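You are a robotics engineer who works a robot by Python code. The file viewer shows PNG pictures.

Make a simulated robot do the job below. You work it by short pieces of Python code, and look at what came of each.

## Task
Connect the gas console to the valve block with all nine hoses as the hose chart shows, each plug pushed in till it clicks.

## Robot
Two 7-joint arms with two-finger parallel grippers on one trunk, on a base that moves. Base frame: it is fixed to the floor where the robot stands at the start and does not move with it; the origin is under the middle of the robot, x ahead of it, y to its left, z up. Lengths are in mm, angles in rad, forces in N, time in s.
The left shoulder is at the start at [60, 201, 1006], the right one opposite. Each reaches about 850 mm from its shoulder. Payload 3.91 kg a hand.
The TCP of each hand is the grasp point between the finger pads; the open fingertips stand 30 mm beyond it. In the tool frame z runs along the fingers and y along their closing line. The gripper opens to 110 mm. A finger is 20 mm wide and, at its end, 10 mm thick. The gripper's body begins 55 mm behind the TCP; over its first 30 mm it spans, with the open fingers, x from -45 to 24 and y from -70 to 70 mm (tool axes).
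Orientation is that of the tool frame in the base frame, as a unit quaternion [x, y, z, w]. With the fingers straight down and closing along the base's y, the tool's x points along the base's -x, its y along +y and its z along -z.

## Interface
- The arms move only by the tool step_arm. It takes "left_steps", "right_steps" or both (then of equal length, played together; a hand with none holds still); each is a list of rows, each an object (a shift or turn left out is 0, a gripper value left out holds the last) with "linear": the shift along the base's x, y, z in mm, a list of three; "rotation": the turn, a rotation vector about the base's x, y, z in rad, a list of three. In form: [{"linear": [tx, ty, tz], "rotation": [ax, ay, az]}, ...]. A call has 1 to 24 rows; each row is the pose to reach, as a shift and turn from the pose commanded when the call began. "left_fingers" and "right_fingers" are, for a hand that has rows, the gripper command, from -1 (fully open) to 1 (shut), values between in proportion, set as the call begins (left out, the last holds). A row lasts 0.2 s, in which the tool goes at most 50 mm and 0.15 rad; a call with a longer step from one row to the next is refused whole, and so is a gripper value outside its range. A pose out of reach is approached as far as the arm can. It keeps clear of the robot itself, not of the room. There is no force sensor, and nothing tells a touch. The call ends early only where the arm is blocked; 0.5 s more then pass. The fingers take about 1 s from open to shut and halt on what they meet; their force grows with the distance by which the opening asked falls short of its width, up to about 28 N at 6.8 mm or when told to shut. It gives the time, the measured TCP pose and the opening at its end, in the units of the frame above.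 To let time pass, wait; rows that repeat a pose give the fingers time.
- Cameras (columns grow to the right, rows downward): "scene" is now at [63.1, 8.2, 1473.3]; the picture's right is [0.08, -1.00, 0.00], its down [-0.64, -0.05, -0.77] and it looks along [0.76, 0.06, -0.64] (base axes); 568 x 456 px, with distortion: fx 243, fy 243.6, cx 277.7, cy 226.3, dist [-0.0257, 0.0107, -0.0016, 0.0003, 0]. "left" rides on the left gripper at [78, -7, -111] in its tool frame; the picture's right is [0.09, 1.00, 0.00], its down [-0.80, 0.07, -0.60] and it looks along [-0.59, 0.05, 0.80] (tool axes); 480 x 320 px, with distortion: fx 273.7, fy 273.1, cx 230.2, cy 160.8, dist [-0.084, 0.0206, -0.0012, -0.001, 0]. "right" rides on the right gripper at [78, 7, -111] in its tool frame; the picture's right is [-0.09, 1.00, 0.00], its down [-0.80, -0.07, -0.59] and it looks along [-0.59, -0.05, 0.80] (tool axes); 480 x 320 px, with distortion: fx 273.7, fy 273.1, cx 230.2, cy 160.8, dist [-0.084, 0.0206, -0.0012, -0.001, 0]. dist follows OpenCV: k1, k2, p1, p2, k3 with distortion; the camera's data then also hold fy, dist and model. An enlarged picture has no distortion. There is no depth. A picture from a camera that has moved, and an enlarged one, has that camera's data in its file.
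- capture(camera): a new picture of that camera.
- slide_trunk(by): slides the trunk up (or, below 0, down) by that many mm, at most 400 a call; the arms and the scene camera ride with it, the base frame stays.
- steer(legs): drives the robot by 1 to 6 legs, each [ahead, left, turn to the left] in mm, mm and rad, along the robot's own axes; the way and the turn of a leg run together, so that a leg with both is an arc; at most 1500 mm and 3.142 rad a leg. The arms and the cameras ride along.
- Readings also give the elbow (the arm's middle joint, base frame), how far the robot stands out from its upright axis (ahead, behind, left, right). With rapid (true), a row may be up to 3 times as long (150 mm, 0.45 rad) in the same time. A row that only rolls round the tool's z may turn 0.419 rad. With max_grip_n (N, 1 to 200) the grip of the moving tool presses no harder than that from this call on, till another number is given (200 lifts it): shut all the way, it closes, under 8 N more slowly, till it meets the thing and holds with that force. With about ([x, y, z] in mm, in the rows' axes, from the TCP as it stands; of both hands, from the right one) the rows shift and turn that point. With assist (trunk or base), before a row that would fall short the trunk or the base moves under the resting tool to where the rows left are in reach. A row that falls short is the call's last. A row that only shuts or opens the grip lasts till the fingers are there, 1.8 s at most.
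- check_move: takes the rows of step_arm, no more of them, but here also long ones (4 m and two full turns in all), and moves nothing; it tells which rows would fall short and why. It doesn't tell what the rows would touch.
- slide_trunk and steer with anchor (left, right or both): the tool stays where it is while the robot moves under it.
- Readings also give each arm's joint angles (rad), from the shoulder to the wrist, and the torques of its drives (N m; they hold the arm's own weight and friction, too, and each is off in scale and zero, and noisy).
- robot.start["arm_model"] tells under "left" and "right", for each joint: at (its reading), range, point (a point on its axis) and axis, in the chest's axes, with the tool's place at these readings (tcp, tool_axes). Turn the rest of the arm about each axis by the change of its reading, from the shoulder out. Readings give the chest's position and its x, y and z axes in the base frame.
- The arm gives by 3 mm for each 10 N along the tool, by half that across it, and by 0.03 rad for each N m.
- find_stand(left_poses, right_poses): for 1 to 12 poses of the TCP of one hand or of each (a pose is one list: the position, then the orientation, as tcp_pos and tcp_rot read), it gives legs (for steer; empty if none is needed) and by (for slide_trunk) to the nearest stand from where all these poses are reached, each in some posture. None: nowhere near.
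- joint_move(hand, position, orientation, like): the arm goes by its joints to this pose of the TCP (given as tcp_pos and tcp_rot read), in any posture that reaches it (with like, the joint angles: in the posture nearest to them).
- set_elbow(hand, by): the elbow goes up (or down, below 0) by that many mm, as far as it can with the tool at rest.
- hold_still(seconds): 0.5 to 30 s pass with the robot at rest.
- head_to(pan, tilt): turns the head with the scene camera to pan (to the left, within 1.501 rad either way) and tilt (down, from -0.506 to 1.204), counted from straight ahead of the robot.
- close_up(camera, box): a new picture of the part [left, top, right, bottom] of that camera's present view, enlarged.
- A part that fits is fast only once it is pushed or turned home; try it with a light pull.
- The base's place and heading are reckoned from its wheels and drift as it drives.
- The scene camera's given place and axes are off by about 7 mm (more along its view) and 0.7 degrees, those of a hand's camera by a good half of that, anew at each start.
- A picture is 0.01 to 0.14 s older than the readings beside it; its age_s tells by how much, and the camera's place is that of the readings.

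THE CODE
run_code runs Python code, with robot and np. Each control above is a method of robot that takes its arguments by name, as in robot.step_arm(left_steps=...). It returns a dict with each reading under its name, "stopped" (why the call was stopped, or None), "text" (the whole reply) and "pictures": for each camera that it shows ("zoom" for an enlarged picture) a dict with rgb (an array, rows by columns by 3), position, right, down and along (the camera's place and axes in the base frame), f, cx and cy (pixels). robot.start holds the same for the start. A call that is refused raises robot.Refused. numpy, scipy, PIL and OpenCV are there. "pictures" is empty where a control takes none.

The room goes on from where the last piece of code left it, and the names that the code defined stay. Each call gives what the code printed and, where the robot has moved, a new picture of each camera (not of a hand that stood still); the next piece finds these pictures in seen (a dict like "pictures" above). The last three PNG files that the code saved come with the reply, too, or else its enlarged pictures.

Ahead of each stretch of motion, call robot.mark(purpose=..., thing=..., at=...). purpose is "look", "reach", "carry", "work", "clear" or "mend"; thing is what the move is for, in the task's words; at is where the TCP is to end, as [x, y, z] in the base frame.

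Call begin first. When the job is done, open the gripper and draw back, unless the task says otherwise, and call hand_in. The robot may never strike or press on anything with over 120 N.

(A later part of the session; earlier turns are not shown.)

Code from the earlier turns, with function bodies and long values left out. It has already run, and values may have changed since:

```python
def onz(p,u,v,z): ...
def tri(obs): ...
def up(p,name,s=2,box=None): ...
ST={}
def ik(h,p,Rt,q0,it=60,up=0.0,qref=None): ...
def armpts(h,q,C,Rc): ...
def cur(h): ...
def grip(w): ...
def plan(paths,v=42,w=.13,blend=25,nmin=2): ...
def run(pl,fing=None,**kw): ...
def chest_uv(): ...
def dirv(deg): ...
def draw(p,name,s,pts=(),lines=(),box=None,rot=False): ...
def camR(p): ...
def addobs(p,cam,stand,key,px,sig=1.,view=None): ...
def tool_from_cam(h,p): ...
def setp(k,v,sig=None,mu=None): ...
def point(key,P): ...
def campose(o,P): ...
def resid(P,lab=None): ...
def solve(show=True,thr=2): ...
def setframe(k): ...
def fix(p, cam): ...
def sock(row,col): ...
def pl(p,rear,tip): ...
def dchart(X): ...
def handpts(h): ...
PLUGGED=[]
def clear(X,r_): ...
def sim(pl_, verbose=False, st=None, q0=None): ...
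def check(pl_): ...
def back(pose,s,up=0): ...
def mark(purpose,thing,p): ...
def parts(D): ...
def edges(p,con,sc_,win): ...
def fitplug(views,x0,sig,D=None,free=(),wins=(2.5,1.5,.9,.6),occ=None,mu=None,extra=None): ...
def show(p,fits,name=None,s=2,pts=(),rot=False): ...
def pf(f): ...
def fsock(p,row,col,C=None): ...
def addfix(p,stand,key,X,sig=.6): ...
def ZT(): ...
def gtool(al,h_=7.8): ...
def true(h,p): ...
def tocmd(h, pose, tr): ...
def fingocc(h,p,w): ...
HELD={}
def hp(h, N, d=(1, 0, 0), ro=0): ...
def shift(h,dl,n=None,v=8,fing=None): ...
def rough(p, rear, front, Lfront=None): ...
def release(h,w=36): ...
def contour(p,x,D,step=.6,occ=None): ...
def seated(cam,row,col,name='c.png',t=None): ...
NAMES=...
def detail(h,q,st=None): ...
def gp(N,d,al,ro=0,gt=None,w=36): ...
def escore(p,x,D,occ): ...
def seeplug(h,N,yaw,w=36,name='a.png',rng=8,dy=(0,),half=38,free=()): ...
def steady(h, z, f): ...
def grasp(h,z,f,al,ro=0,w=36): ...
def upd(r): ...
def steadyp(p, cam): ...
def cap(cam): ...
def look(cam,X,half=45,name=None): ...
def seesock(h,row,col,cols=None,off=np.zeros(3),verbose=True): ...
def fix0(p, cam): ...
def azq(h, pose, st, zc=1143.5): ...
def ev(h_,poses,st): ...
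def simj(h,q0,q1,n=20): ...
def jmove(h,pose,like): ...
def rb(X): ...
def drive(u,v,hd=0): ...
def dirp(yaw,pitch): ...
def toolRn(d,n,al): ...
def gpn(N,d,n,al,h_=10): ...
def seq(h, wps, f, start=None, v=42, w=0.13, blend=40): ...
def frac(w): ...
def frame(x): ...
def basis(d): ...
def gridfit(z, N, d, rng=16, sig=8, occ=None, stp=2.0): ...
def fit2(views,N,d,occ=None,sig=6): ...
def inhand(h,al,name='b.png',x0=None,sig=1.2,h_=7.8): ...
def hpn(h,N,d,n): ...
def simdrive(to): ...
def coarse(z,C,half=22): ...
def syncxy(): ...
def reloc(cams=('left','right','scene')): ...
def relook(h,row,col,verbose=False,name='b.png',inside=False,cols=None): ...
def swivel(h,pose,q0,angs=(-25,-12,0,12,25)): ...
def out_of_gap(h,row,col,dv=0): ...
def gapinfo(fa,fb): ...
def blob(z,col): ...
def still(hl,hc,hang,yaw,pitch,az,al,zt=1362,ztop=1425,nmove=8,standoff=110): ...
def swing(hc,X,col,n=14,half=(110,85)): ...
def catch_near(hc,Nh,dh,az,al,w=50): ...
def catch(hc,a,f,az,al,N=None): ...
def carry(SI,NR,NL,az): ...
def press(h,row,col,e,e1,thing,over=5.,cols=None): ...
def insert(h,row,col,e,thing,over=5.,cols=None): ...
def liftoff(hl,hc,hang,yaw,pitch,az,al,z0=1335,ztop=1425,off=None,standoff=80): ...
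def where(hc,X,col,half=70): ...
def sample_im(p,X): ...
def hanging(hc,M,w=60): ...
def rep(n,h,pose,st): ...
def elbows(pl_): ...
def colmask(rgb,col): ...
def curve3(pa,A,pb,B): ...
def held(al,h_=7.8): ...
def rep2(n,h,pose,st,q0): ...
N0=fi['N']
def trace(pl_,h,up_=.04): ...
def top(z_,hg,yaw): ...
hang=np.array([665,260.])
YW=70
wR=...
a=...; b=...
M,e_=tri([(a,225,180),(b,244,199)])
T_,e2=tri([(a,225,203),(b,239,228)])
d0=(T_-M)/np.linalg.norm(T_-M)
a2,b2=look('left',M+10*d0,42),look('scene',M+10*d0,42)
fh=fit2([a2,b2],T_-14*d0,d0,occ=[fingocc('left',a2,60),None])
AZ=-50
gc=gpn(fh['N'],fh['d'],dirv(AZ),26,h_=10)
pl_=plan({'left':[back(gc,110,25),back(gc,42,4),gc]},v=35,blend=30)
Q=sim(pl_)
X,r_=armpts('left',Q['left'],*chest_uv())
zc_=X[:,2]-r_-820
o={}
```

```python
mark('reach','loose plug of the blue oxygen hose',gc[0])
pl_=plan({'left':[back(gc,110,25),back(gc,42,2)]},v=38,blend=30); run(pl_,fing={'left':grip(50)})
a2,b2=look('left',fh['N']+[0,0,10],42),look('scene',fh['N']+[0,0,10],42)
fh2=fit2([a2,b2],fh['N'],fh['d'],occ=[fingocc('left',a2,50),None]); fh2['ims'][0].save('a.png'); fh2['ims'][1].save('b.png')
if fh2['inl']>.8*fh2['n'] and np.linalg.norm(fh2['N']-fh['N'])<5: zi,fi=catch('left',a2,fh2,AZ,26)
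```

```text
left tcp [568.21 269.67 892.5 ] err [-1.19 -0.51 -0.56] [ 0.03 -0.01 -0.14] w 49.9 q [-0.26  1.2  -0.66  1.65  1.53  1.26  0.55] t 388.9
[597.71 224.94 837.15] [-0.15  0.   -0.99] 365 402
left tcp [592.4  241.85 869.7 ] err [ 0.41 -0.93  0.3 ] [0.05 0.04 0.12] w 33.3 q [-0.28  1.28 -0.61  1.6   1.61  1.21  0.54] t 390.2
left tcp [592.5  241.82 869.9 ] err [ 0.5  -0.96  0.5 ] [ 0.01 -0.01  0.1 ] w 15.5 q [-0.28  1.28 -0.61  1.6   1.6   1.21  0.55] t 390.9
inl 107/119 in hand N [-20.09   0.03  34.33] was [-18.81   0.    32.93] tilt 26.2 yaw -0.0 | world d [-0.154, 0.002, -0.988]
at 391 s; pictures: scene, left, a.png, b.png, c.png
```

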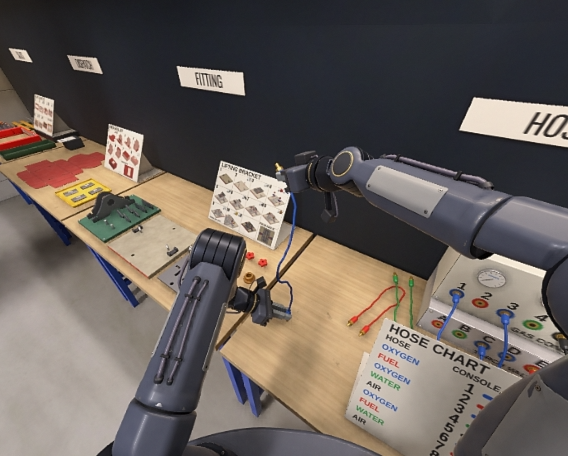

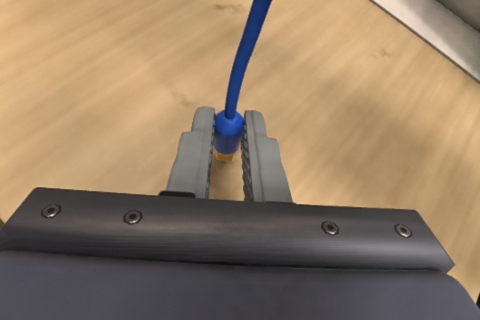

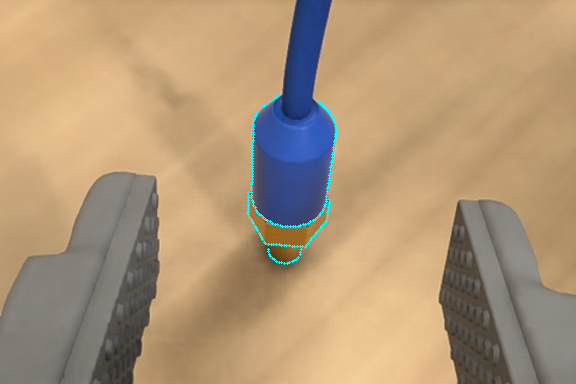

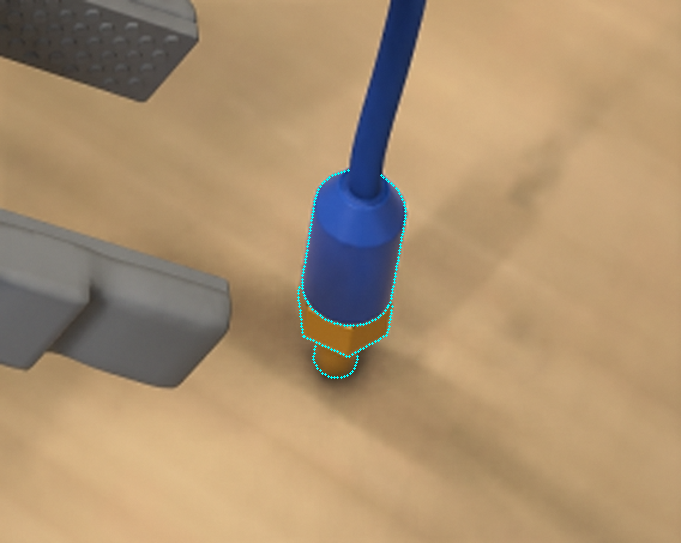

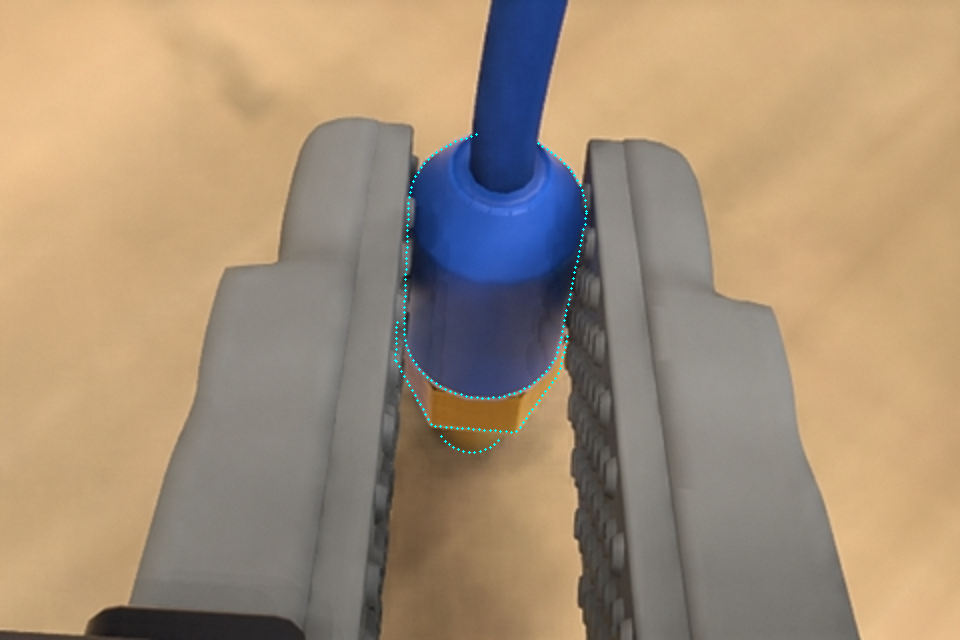

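```python
SI=(205,-430,0)
pl_=carry(SI,[775,-610,1275],[775,-250,1275],AZ); trace(pl_,'right'); check(pl_)
print([(pp+Rm@(HELD['left'][0]+14*HELD['left'][1])).round().tolist() for pp,Rm in pl_['left'][:4]])
```

```text
22 rows: l.chart=263@0 l.con=488@0 l.table=51@0 l.wall=423@0 l.plugs=523@0 l.ik=-0@7 l.lim=71@7 r.chart=194@10 r.con=272@15 r.table=267@12 r.wall=285@21 r.plugs=384@14 r.ik=-0@15 r.lim=90@10 b.arms=131@0
{'left': array([-1.11,  0.54, -1.26,  1.31,  0.2 ,  1.16, -0.09]), 'right': array([-1.08,  0.39, -1.04,  1.39, -0.05,  1.03,  0.08])}
[453, 437, 422, 408, 397, 388, 381, 372, 364, 359, 357, 358, 359, 361, 361, 360, 358, 356, 356, 357, 359, 360]
1 [-0.65  0.37 -0.25  1.53  0.31  0.31 -0.59] 0.0
3 [-0.76  0.31 -0.41  1.6   0.22  0.32 -0.47] 0.0
5 [-0.89  0.26 -0.57  1.65  0.11  0.33 -0.33] 0.0
7 [-1.03  0.22 -0.74  1.7  -0.02  0.35 -0.18] 0.0
9 [-1.18  0.17 -0.91  1.74 -0.18  0.38 -0.02] 0.0
11 [-1.32  0.14 -1.06  1.75 -0.34  0.46  0.14] 0.0
13 [-1.33  0.15 -1.1   1.71 -0.34  0.57  0.18] 0.0
15 [-1.27  0.21 -1.09  1.63 -0.24  0.7   0.14] 0.0
17 [-1.2   0.28 -1.07  1.54 -0.16  0.82  0.11] 0.0
19 [-1.13  0.35 -1.05  1.45 -0.09  0.95  0.09] 0.0
21 [-1.08  0.39 -1.04  1.39 -0.06  1.03  0.08] 0.0
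every row is in reach
[[599.0, 232.0, 829.0], [600.0, 245.0, 845.0], [601.0, 257.0, 863.0], [602.0, 269.0, 881.0]]
at 391 s; pictures: scene
```

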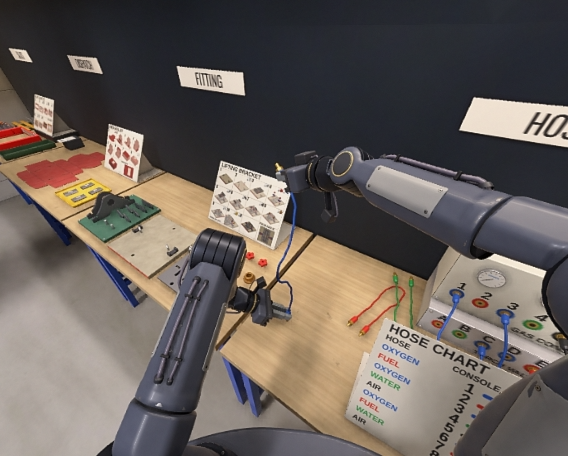

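```python
mark('carry','blue oxygen hose',pl_['right'][-1][0]); run(pl_); simdrive(SI)
p=cap('scene'); up(p,'a.png',3,box=(180,150,420,320))
```

```text
left tcp [ 551.23  384.04 1296.5 ] err [ 1.04 -0.96 -0.44] [-0.1  -0.02  0.09] w 15.5 q [-1.17  0.72 -1.56  1.32  0.52  1.23 -0.28] t 396.5
right tcp [ 731.57   73.64 1298.4 ] err [-0.28 -0.62 -0.08] [-0.19 -0.27 -0.17] w 15.6 q [-1.04  0.36 -0.96  1.39 -0.12  1.04  0.13] t 396.5
l.chart=188 l.con=130 l.table=267 l.wall=254 l.plugs=243 r.chart=203 r.con=108 r.table=267 r.wall=212 r.plugs=237 legL=112 legR=92
at 397 s; pictures: scene, right, left, a.png
```

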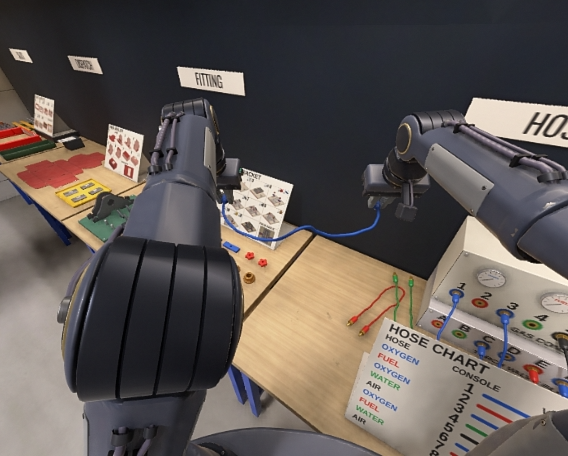

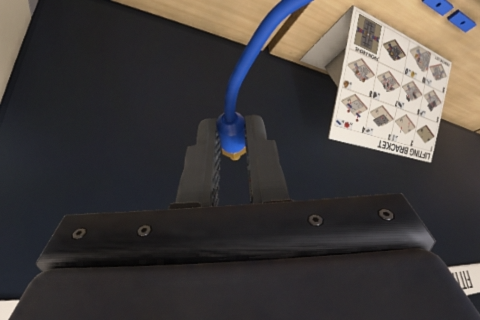

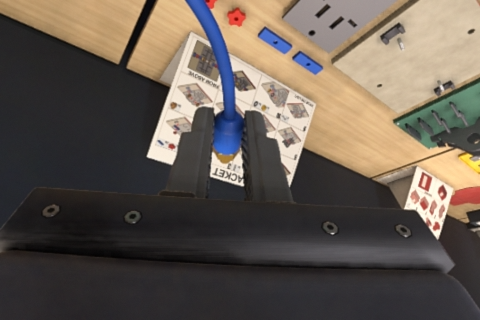

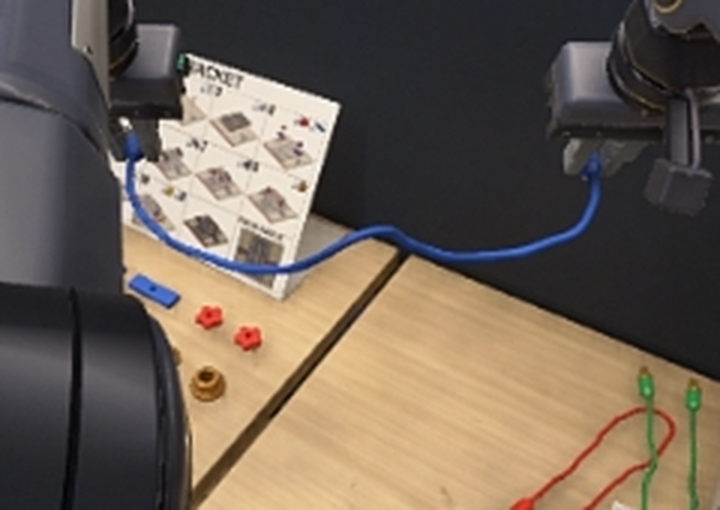

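```python
mark('carry','blue oxygen hose to the console',hp('right',[775,-610,1275])[0]); drive(*SI); syncxy(); reloc()
zs=look('scene',[760,-380,930],190,'a.png')
S=sock('b',4); pre=hp('left',S-[24,0,0])
wL=[hp('left',[790,-340,1130],dirp(0,-5)),hp('left',[795,S[1],1020],dirp(0,-10)),hp('left',[795,S[1],930],dirp(0,-8)),pre]
pl_=plan({'left':wL,'right':[hp('right',[785,-620,1120])]},v=40,blend=30); Q=sim(pl_)
for h in Q: print(h,Q[h],detail(h,Q[h]))
swivel('left',pre,Q['left'])
```

```text
left carried cmd - measured [-1.48  4.31  0.64] [ 0.15  0.07 -0.19]
right carried cmd - measured [ 0.16  3.56 -0.92] [0.27 0.11 0.01]
drive None [ 202.17 -431.29   -0.43] 399.7
[('s', 'c', 2), ('s', 'c', 4), ('s', 'c', 6), ('s', 'b', 2), ('s', 'b', 4)]
shift [0.58 4.73] turn 0.43 {'scene': [0.0, -0.0, -0.1]} cost 0.1
stand [ 201.56 -431.17   -0.86]
12 rows: l.chart=18@11 l.con=61@11 l.table=120@11 l.wall=251@7 l.plugs=53@9 l.ik=-0@11 l.lim=82@0 r.chart=172@11 r.con=126@11 r.table=267@0 r.wall=282@11 r.plugs=212@11 r.ik=-0@10 r.lim=95@11 b.arms=132@8
left [-0.72  1.16 -0.68  1.66  0.68  0.17 -0.24] cam=18 fore0=20 fore1=21 wrist=23 | elbow [ 495. -383. 1339.]
right [-0.83  0.51 -0.85  1.7   0.01  0.56  0.03] body=172 cam=173 brkt=193 flange=208 | elbow [ 370. -626. 1461.]
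  swivel -25 cam=18 wrist=23 fore0=24 fore1=26 | elbow [ 534. -265. 1342.]
  swivel -12 cam=18 fore0=22 wrist=23 fore1=25 | elbow [ 516. -322. 1349.]
  swivel 0 cam=18 fore0=21 fore1=22 wrist=23 | elbow [ 499. -371. 1342.]
  swivel 12 fore1=16 fore0=18 cam=18 wrist=23 | elbow [ 480. -421. 1323.]
  swivel 25 fore1=9 fore0=15 cam=18 fore2=19 | elbow [ 461. -465. 1291.]
at 402 s; pictures: scene, right, left, a.png
```

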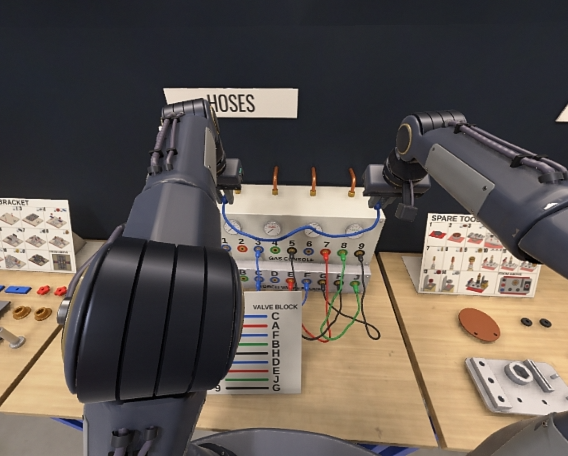

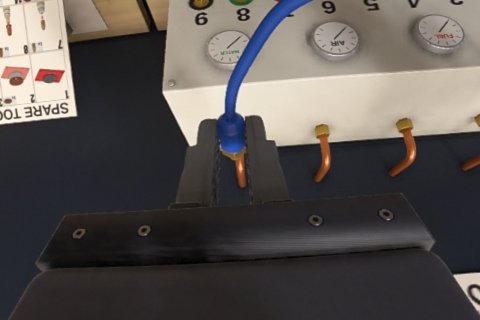

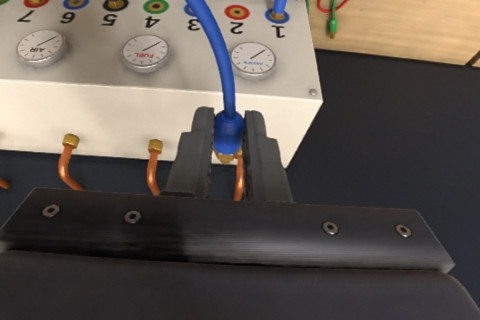

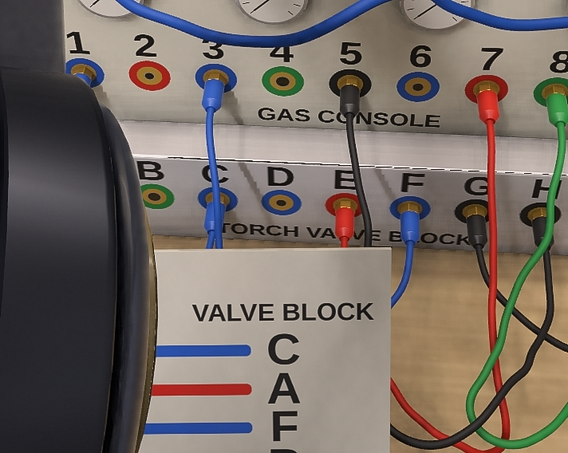

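```python
pl_=plan({'left':[hp('left',[790,-345,1140],dirp(0,-5)),hp('left',[795,S[1],1035],dirp(0,-10))],'right':[hp('right',[785,-630,1130])]},v=42,blend=40); Q=sim(pl_)
if check(pl_):
    mark('carry','blue oxygen hose plug to D',hp('left',S)[0]); run(pl_)
    qL=np.array(ST['left_joint angles']); print(detail('left',qL))
    C,Rc=chest_uv()
    for up_ in(0,.04):
        q=qL.copy()
        for pp,Rm in plan({'left':[hp('left',[795,S[1],930],dirp(0,-8)),pre]},v=30)['left']: q,e_=ik('left',Rc.T@(pp-C),Rc.T@Rm,q,it=16,up=up_)
        print(up_,q,detail('left',q))
    look('left',[790,-371,900],150,'a.png'); look('right',[780,-400,900],200,'b.png')
```

```text
8 rows: l.chart=58@7 l.con=61@7 l.table=268@0 l.wall=250@7 l.plugs=128@7 l.ik=-0@0 l.lim=82@0 r.chart=183@7 r.con=132@7 r.table=267@0 r.wall=282@7 r.plugs=220@7 r.ik=-0@0 r.lim=97@7 b.arms=134@6
every row is in reach
left tcp [ 765.53 -371.69 1063.4 ] err [-0.6  -0.74  1.03] [0.13 0.2  0.12] w 15.5 q [-1.01  1.09 -1.2   1.48  0.74  0.92 -0.2 ] t 406.5
right tcp [ 753.82 -630.43 1152.3 ] err [ 1.07 -0.45 -1.18] [-0.19  0.05  0.11] w 15.6 q [-0.82  0.48 -0.84  1.69 -0.02  0.59  0.03] t 406.5
cam=59 brkt=89 flange=120 link1=126 | elbow [ 422. -423. 1375.]
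0 [-0.79  1.22 -0.79  1.66  1.07  0.24 -0.54] fore1=18 cam=18 fore0=19 wrist=23 | elbow [ 485. -410. 1329.]
0.04 [-0.74  1.18 -0.71  1.66  0.82  0.19 -0.35] cam=18 fore0=20 fore1=20 wrist=23 | elbow [ 492. -391. 1337.]
at 407 s; pictures: scene, right, left, a.png, b.png
```

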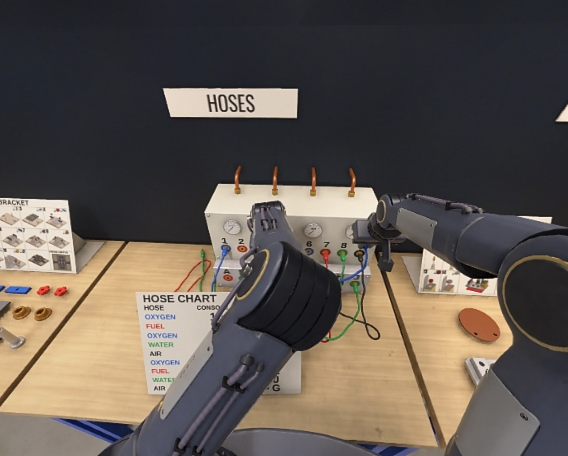

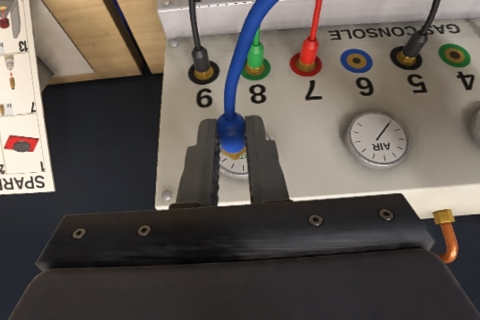

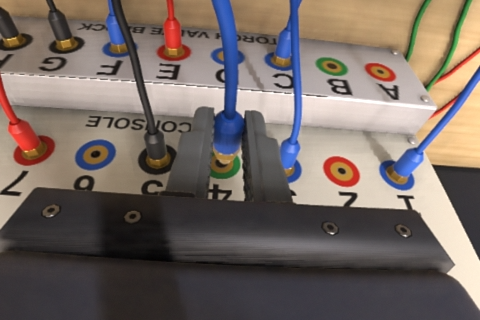

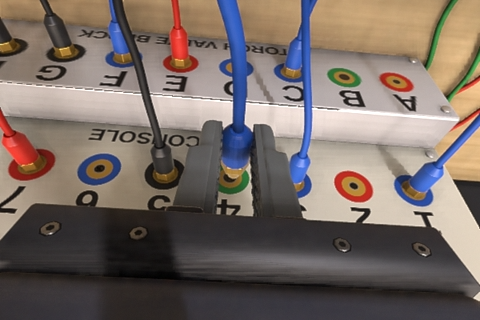

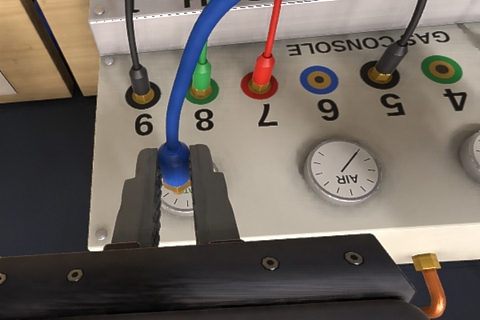

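```python
mid=hp('left',[797,S[1],925],dirp(0,-7))
run(plan({'left':[mid],'right':[hp('right',[790,-610,1095])]},v=36))
qL=np.array(ST['left_joint angles']); print(detail('left',qL)); q=qL.copy(); C,Rc=chest_uv()
pl_=plan({'left':[pre]},v=18,nmin=3)
for pp,Rm in pl_['left']: q,e_=ik('left',Rc.T@(pp-C),Rc.T@Rm,q,it=16,up=0)
X,r_=armpts('left',q,C,Rc); cl=(dchart(X)-r_).min(); print(q,detail('left',q))
if cl>13:
    run(pl_); print(detail('left',np.array(ST['left_joint angles'])))
    e=relook('left','b',4,verbose=True,cols=[2,3,4,5,6])
```

```text
left tcp [ 767.92 -370.63  952.1 ] err [1.18 0.31 1.28] [-0.45 -0.01  0.24] w 15.5 q [-0.89  1.22 -1.    1.59  0.92  0.59 -0.35] t 408.2
right tcp [ 759.56 -610.5  1117.7 ] err [ 1.81 -0.52 -0.78] [-0.19  0.05  0.11] w 15.6 q [-0.79  0.56 -0.8   1.72  0.02  0.5   0.05] t 408.2
cam=36 link2=57 wrist=62 brkt=64 | elbow [ 459. -430. 1337.]
[-0.79  1.22 -0.8   1.66  1.07  0.25 -0.55] fore1=18 cam=18 fore0=19 wrist=23 | elbow [ 484. -411. 1328.]
left tcp [ 765.74 -370.81  902.1 ] err [-1.07  0.14  0.58] [0.04 0.15 0.09] w 15.5 q [-0.8   1.22 -0.8   1.67  1.08  0.24 -0.55] t 409.7
cam=16 fore0=17 fore1=17 wrist=21 | elbow [ 482. -411. 1330.]
   b 2 [ 0.   -0.16 -1.13] 180 0.1 [18.24 11.21]
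   b 3 [ 0.   -0.47 -1.17] 112 0.1 [18.23 11.23]
   b 4 [ 0.   -0.44 -0.91] 89 0.15 [17.94 11.03]
   b 5 [ 0.   -0.79 -1.08] 117 0.1 [18.21 11.3 ]
   b 6 [ 0.   -0.82 -1.02] 136 0.1 [18.2  11.22]
panel shift [-0.53 -0.53 -0.74] sd [0.08 0.04 0.05] n 5
inl 110/118 in hand N [-19.73   0.18  33.64] was [-20.09   0.03  34.33] tilt 26.5 yaw 0.5 | world d [1.0, 0.008, -0.005]
>> tip - socket [-11.86   0.88   1.04] nut - socket [-25.85   0.78   1.12]  true-cmd [-1.21  0.65  0.67] | torques [-4.5, -14.8, -2.94, -3.4, 0.22, -0.58, -0.02]
at 411 s; pictures: scene, right, left, b.png
```

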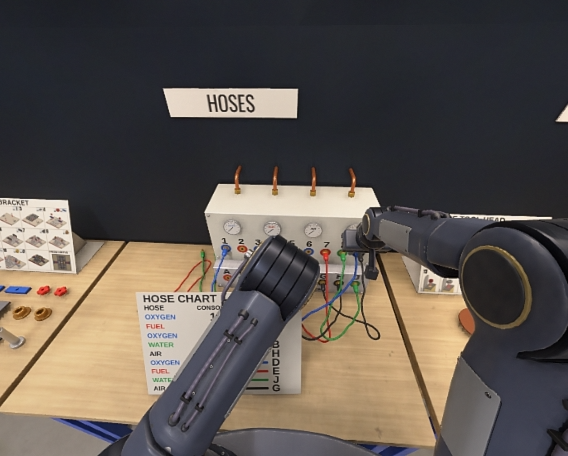

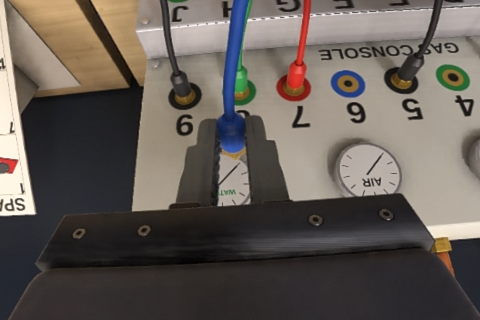

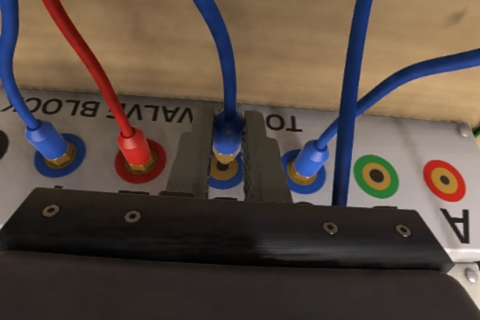

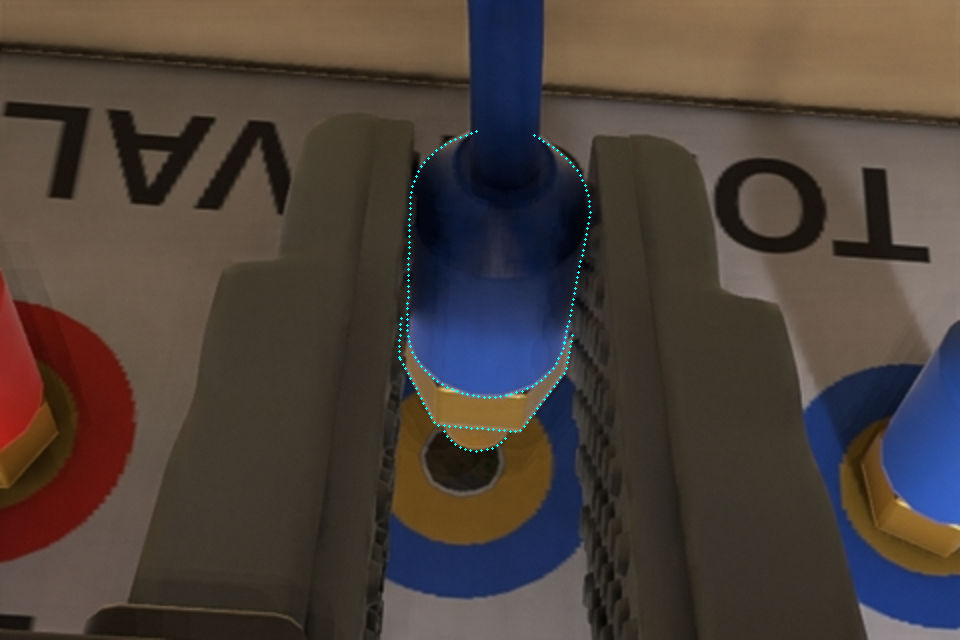

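```python
ok,e3=insert('left','b',4,e,'blue oxygen hose plug into D',cols=[2,3,5,6]); print(ok,PLUGGED)
if ok:
    S6=sock('c',6)
    wL=out_of_gap('left','b',4,dv=25)+[hp('left',[745,-300,1175],dirp(0,-10))]
    wR=[hp('right',[812,-560,1060]),hp('right',S6-[33,6,-16]),hp('right',S6-[26,0,0])]
    pl_={'left':seq('left',wL,frac([.5,1,1,1,1,1,1,1,.9,.7,.4,.2,.05,.02])),'right':seq('right',wR,frac([.02,.02,.05,.1,.3,.6,1,1,1,1,.9,.7,.4,.2]),blend=15)}
    Q=sim(pl_)
    for h in Q: print(h,Q[h],detail(h,Q[h]))
    check(pl_)
```

```text
left tcp [ 779.81 -372.44  900.8 ] err [-3.86 -0.6   0.33] [0.01 0.27 0.32] w 15.5 q [-0.79  1.26 -0.84  1.6   1.05  0.3  -0.5 ] t 411.7
panel shift [-1.16 -1.02 -0.38] sd [0.08 0.05 0.06] n 4
inl 97/103 in hand N [-19.68   0.19  33.43] was [-19.73   0.18  33.64] tilt 25.8 yaw 0.6 | world d [1.0, 0.014, 0.003]
>> tip - socket [ 2.9  -0.1   0.91] nut - socket [-11.1   -0.31   0.86] gap if on axis -9.57 (ray 1.8) true-cmd [-3.12  0.31  1.38] | torques [-5.3, -14.59, -3.76, -6.0, 0.32, -1.04, 0.0]
left tcp [ 791.36 -370.72  901.7 ] err [-6.31  1.11  1.23] [-0.02  0.75  0.29] w 15.5 q [-0.79  1.29 -0.87  1.55  1.03  0.35 -0.46] t 413.0
panel shift [-0.44 -0.88 -0.67] sd [0.08 0.05 0.06] n 4
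inl 96/105 in hand N [-19.64   0.18  33.4 ] was [-19.68   0.19  33.43] tilt 26.4 yaw 0.3 | world d [1.0, 0.009, -0.014]
>> tip - socket [12.31 -0.09  0.67] nut - socket [-1.69 -0.21  0.86] gap if on axis -0.21 (ray 1.7) true-cmd [-7.5   0.44  1.63] | torques [-4.08, -16.55, -5.78, -9.92, 0.69, -2.83, -0.03]
left tcp [ 791.07 -370.62  901.2 ] err [3.   1.21 0.73] [-0.12  0.04  0.19] w 15.5 q [-0.78  1.27 -0.85  1.57  1.04  0.31 -0.48] t 413.9
panel shift [-1.11 -0.29  0.12] sd [0.07 0.05 0.05] n 4
inl 97/107 in hand N [-19.63   0.17  33.37] was [-19.64   0.18  33.4 ] tilt 26.2 yaw 0.4 | world d [1.0, 0.008, 0.001]
>> tip - socket [12.21 -0.07  0.82] nut - socket [-1.79 -0.18  0.81] gap if on axis -0.36 (ray 1.6) true-cmd [1.75 0.5  1.14] | torques [-5.48, -15.06, -2.53, -3.03, 0.23, -0.16, -0.02]
HOLDS push lag [-6.29 -0.21  0.95] pull lag [ 2.96 -0.14  0.47]
True [('b', 7), ('c', 9), ('b', 9), ('c', 8), ('c', 7), ('b', 5), ('b', 3), ('c', 1), ('b', 6), ('c', 3), ('b', 8), ('c', 5), ('b', 4)]
left largest step 0.79
right largest step 0.55
14 rows: l.chart=23@3 l.con=59@0 l.table=136@0 l.wall=244@0 l.plugs=41@0 l.ik=-0@6 l.lim=82@0 r.chart=45@11 r.con=39@13 r.table=233@13 r.wall=229@13 r.plugs=78@13 r.ik=-0@6 r.lim=92@0 b.arms=82@11
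left [-1.11  0.64 -1.19  1.5   0.26  1.09 -0.04] body=178 cam=182 brkt=198 flange=206 | elbow [ 354. -312. 1460.]
right [-0.78  0.97 -0.67  1.53  0.08  0.37  0.29] cam=48 brkt=80 link2=91 wrist=99 | elbow [ 459. -520. 1390.]
every row is in reach
at 414 s; pictures: scene, left, b.png
```

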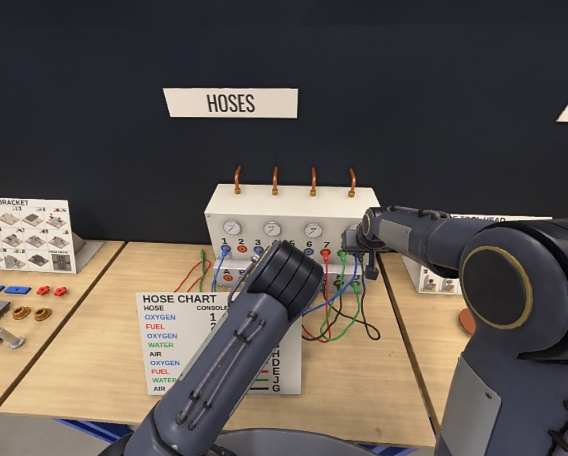

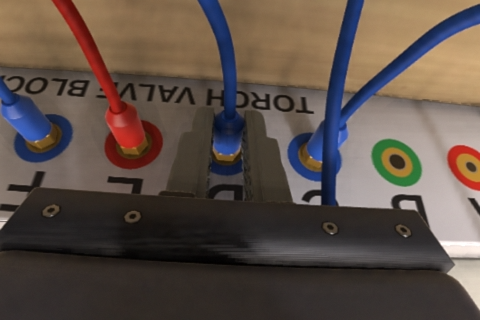

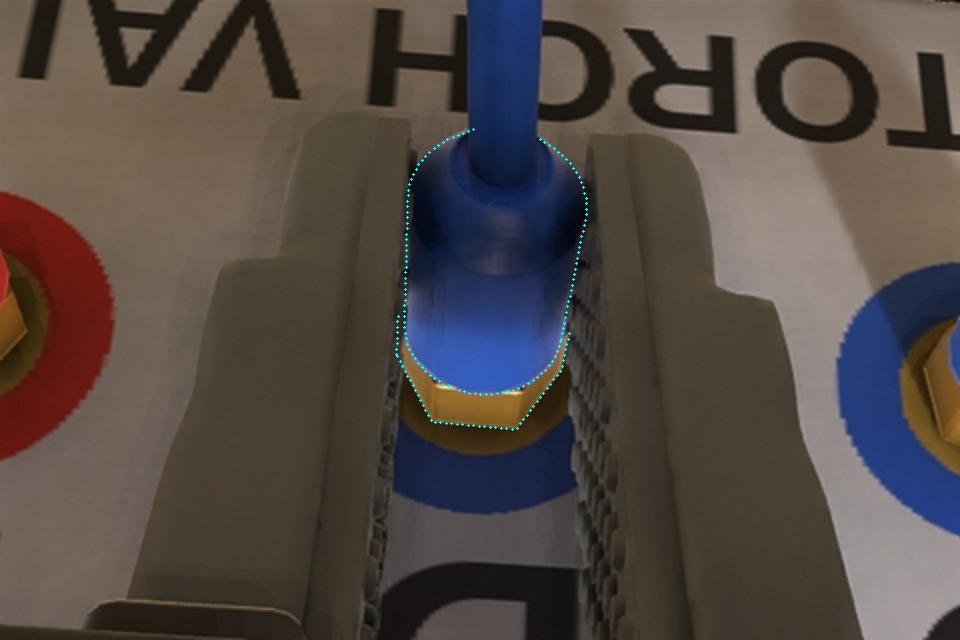

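```python
mark('clear','blue oxygen hose plug in D',wL[-1][0]); release('left',36)
mark('carry','blue oxygen hose plug to console 6',hp('right',S6)[0]); run(pl_)
e=relook('right','c',6,verbose=True,cols=[4,5,6,7,8]); look('left',[780,-380,900],200,'a.png')
```

```text
left tcp [ 789.24 -373.37  901.  ] err [ 1.17 -1.53  0.53] [ 0.11 -0.11  0.13] w 35.6 q [-0.79  1.27 -0.85  1.57  1.04  0.31 -0.48] t 415.9
left tcp [ 718.24 -300.43 1201.5 ] err [ 1.42 -0.27 -0.05] [-0.27  0.06  0.2 ] w 35.6 q [-1.18  0.83 -1.47  1.5   0.56  1.18 -0.25] t 419.8
right tcp [ 808.   -487.95 1019.  ] err [ 2.01 -0.6   0.59] [-0.22 -0.09  0.13] w 15.6 q [-0.79  0.98 -0.7   1.52  0.13  0.38  0.25] t 419.8
   c 4 [ 0.   -0.42  0.36] 180 0.1 [18.16 11.14]
   c 5 [ 0.   -0.36  0.31] 138 0.11 [18.17 11.17]
   c 6 [ 0.   -0.67  1.08] 74 0.19 [17.29 10.51]
   c 7 [ 0.   -0.13  0.27] 135 0.14 [18.15 11.19]
   c 8 [0.   0.21 0.23] 134 0.11 [18.06 11.14]
panel shift [ 0.47 -0.18  0.21] sd [0.09 0.04 0.05] n 5
inl 106/112 in hand N [-15.54   0.12  36.24] was [-15.65  -0.02  36.69] tilt 29.0 yaw -0.0 | world d [0.999, 0.003, 0.035]
>> tip - socket [-10.99   0.05   2.15] nut - socket [-24.98   0.     1.67]  true-cmd [ 1.29 -0.21  1.25] | torques [-6.42, -11.15, -0.96, -6.33, -0.07, -0.77, -0.08]
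at 420 s; pictures: scene, right, left, b.png, a.png
```

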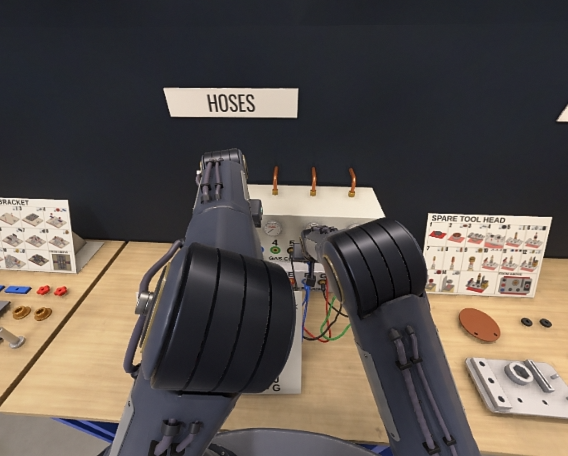

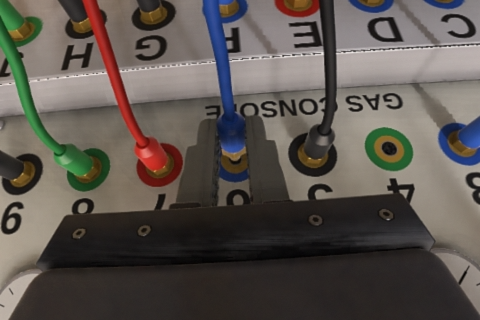

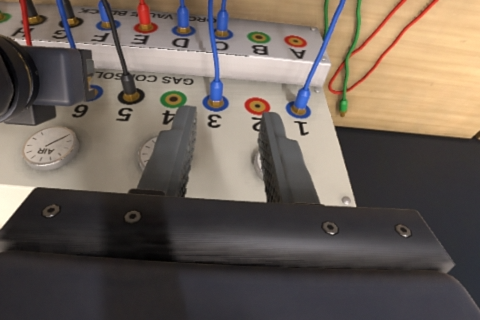

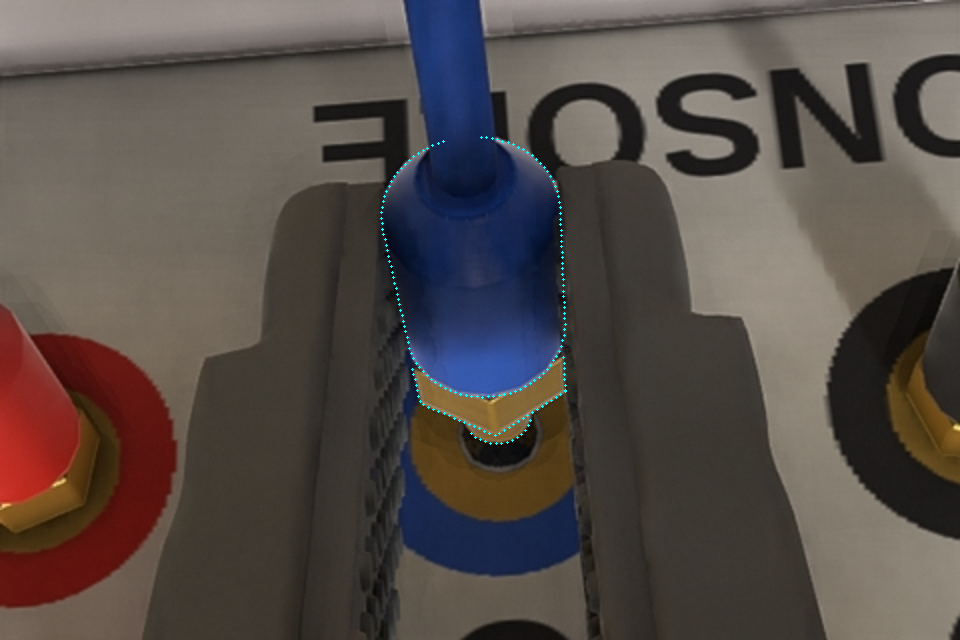

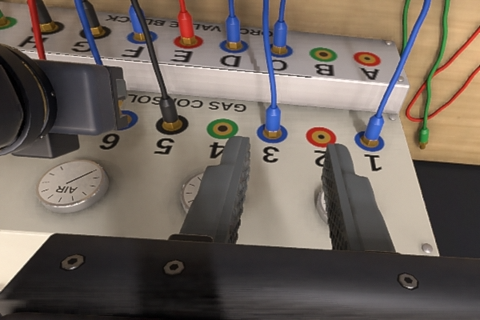

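```python
ok,e3=insert('right','c',6,e,'blue oxygen hose plug into console 6',cols=[4,5,7,8]); print(ok,PLUGGED)
```

```text
right tcp [ 817.31 -487.45 1015.9 ] err [-5.47 -0.2  -1.92] [-0.52  1.    0.33] w 15.6 q [-0.74  1.01 -0.67  1.43  0.13  0.48  0.24] t 421.1
panel shift [0.26 0.24 1.34] sd [0.08 0.04 0.05] n 4
inl 98/100 in hand N [-15.9    0.14  35.8 ] was [-15.54   0.12  36.24] tilt 26.3 yaw 0.1 | world d [1.0, 0.005, 0.027]
>> tip - socket [-2.66  0.04 -1.32] nut - socket [-16.65  -0.03  -1.7 ] gap if on axis -19.78 (ray -3.6) true-cmd [-5.99 -0.22 -0.38] | torques [-4.55, -12.33, -2.77, -12.72, -0.43, -4.04, -0.07]
NOT ENTERED [-7.27 -0.02 -1.63]
False [('b', 7), ('c', 9), ('b', 9), ('c', 8), ('c', 7), ('b', 5), ('b', 3), ('c', 1), ('b', 6), ('c', 3), ('b', 8), ('c', 5), ('b', 4)]
at 421 s; pictures: scene, right, b.png
```

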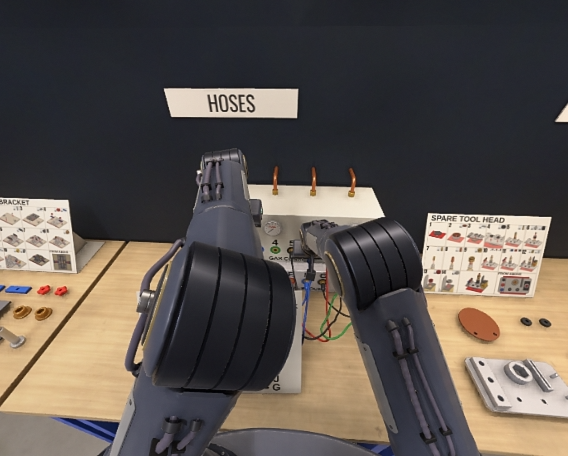

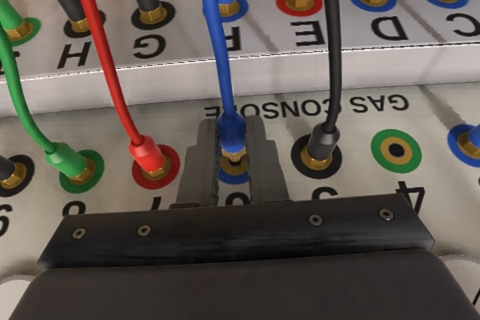

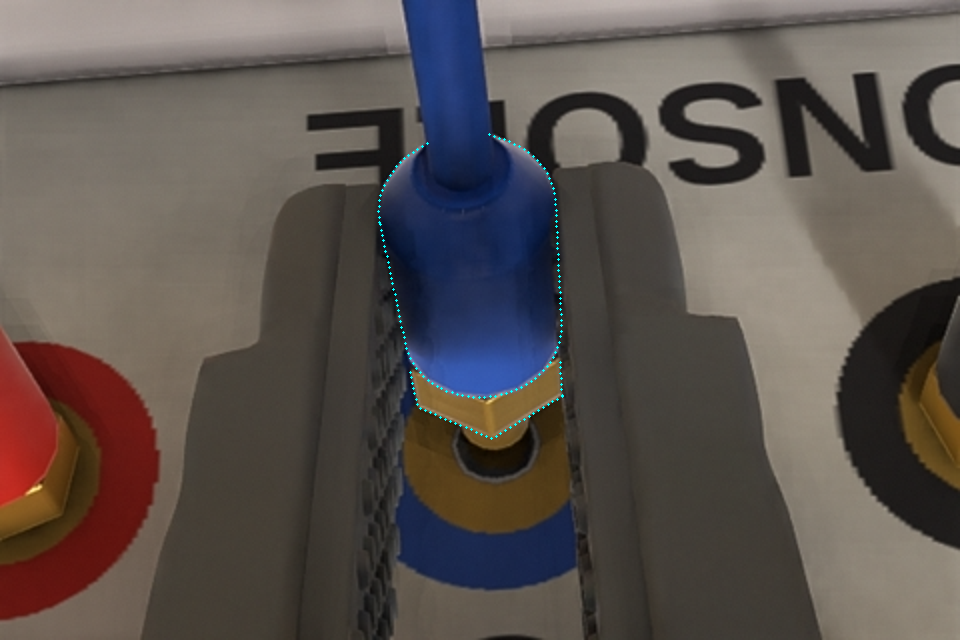

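```python
mark('mend','blue oxygen hose plug at console 6',cur('right')[0]+[-12,0,0])
shift('right',[-12,0,0],n=3)
e=relook('right','c',6,verbose=True,cols=[4,5,7,8])
zl=look('left',sock('c',6)-[15,0,0],50,'a.png')
```

```text
right tcp [ 813.2  -488.85 1018.  ] err [ 2.42 -1.6   0.18] [-0.37 -0.21  0.29] w 15.6 q [-0.77  0.99 -0.68  1.48  0.12  0.44  0.24] t 422.2
   c 4 [ 0.   -0.02  0.21] 180 0.1 [18.22 11.18]
   c 5 [ 0.   -0.15  0.12] 137 0.11 [18.23 11.21]
   c 7 [ 0.   -0.44  0.  ] 131 0.12 [18.23 11.26]
   c 8 [ 0.   -0.43 -0.05] 133 0.12 [18.18 11.22]
panel shift [-0.33 -0.21  0.33] sd [0.08 0.04 0.05] n 4
inl 110/117 in hand N [-15.5    0.15  35.33] was [-15.9    0.14  35.8 ] tilt 26.8 yaw 0.1 | world d [0.999, 0.004, 0.038]
>> tip - socket [-7.95 -0.47  1.24] nut - socket [-21.94  -0.52   0.7 ]  true-cmd [ 0.83 -0.76  1.2 ] | torques [-7.66, -11.09, -1.28, -6.75, -0.05, -0.84, -0.04]
at 422 s; pictures: scene, right, b.png, a.png
```

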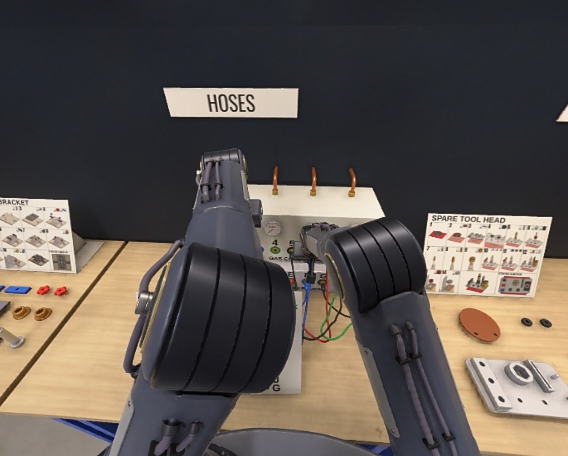

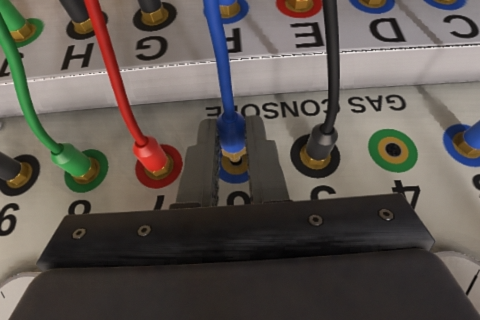

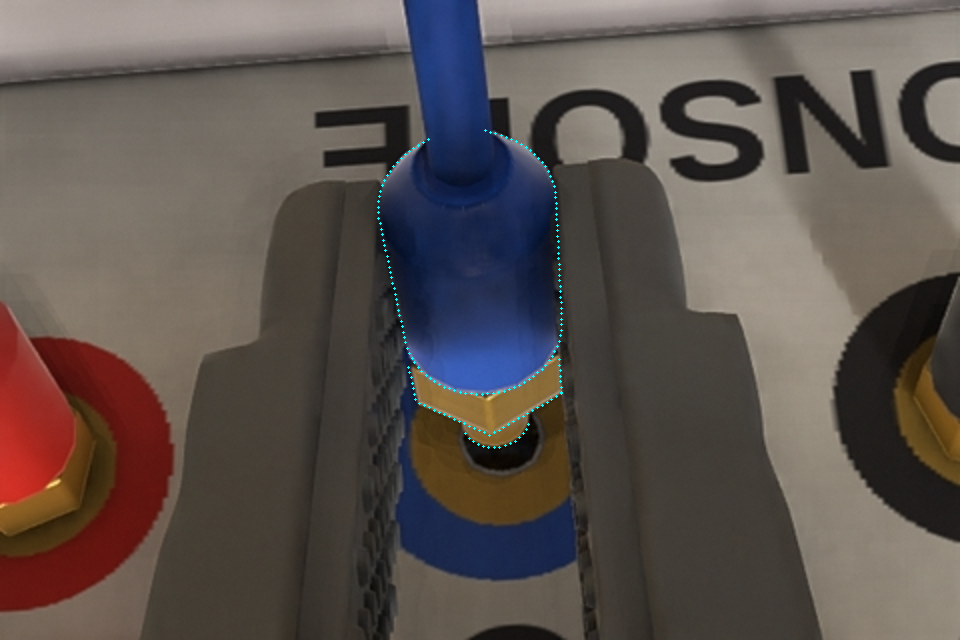

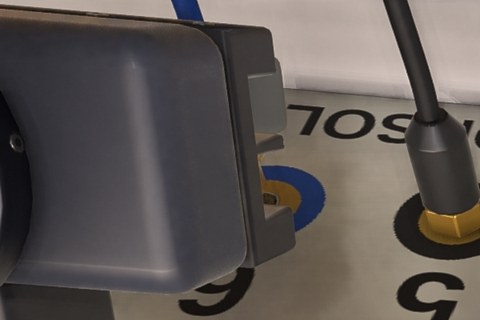

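```python
zs=look('scene',[730,-490,920],170,'a.png'); zs3=look('scene',[830,-487,1010],70,'b.png'); up(cap('right'),'c.png',2)
```

```text
at 422 s; pictures: a.png, b.png, c.png
```

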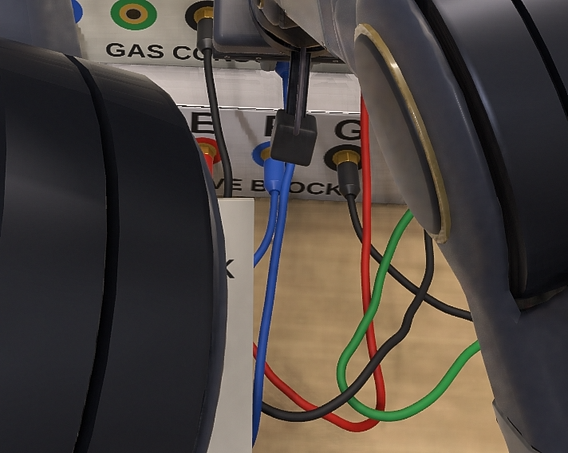

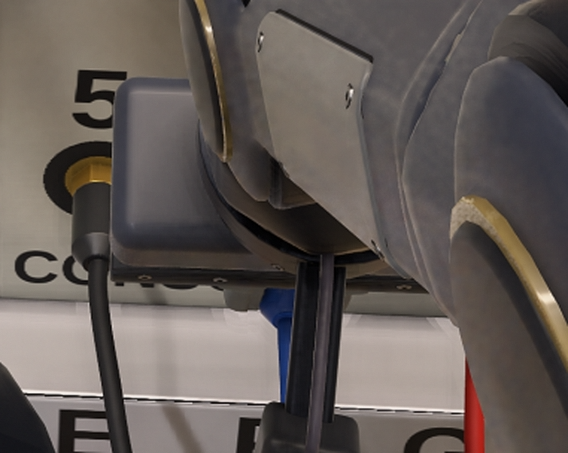

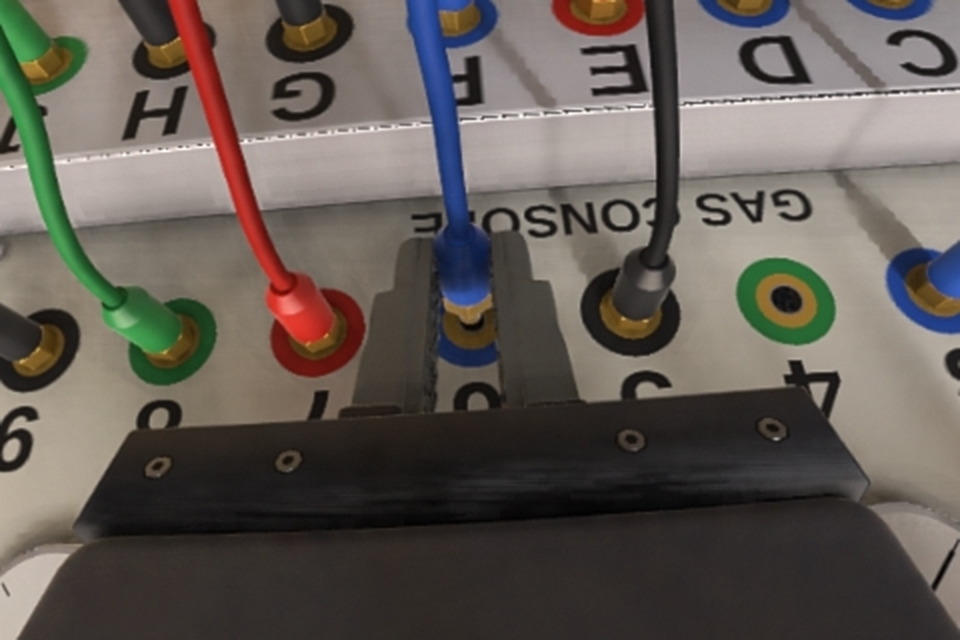

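```python
shift('right',[5.0,0.4,-0.2],n=3)
e=relook('right','c',6,verbose=False,cols=[4,5,7,8])
zt=look('right',sock('c',6)+e['t']-[3,0,0],16); Sx=sock('c',6)+e['t']
ang=np.linspace(0,2*np.pi,40)
draw(zt,'a.png',2,pts=[(Sx+4.5*np.array([0,np.cos(t),np.sin(t)]),(0,255,0)) for t in ang[::4]]+[(Sx,(255,0,255))])
cam=zt['position']; rr=Sx-cam; print('ray',rr/np.linalg.norm(rr),np.linalg.norm(rr))
```

```text
right tcp [ 817.08 -487.48 1018.  ] err [ 1.31 -0.63  0.38] [-0.36  0.02  0.41] w 15.6 q [-0.76  1.   -0.68  1.46  0.12  0.45  0.24] t 423.3
panel shift [-0.14  1.17  0.38] sd [0.08 0.04 0.05] n 4
inl 105/110 in hand N [-15.2    0.17  34.98] was [-15.5    0.15  35.33] tilt 26.9 yaw -0.0 | world d [0.999, 0.001, 0.035]
>> tip - socket [-3.81  0.04  1.5 ] nut - socket [-17.8    0.03   1.01]  true-cmd [ 0.42 -0.56  1.56] | torques [-6.43, -10.73, -0.87, -6.93, -0.01, -0.56, -0.04]
ray [ 0.9  -0.03 -0.43] 197.92006152011845
at 423 s; pictures: scene, right, b.png, a.png
```

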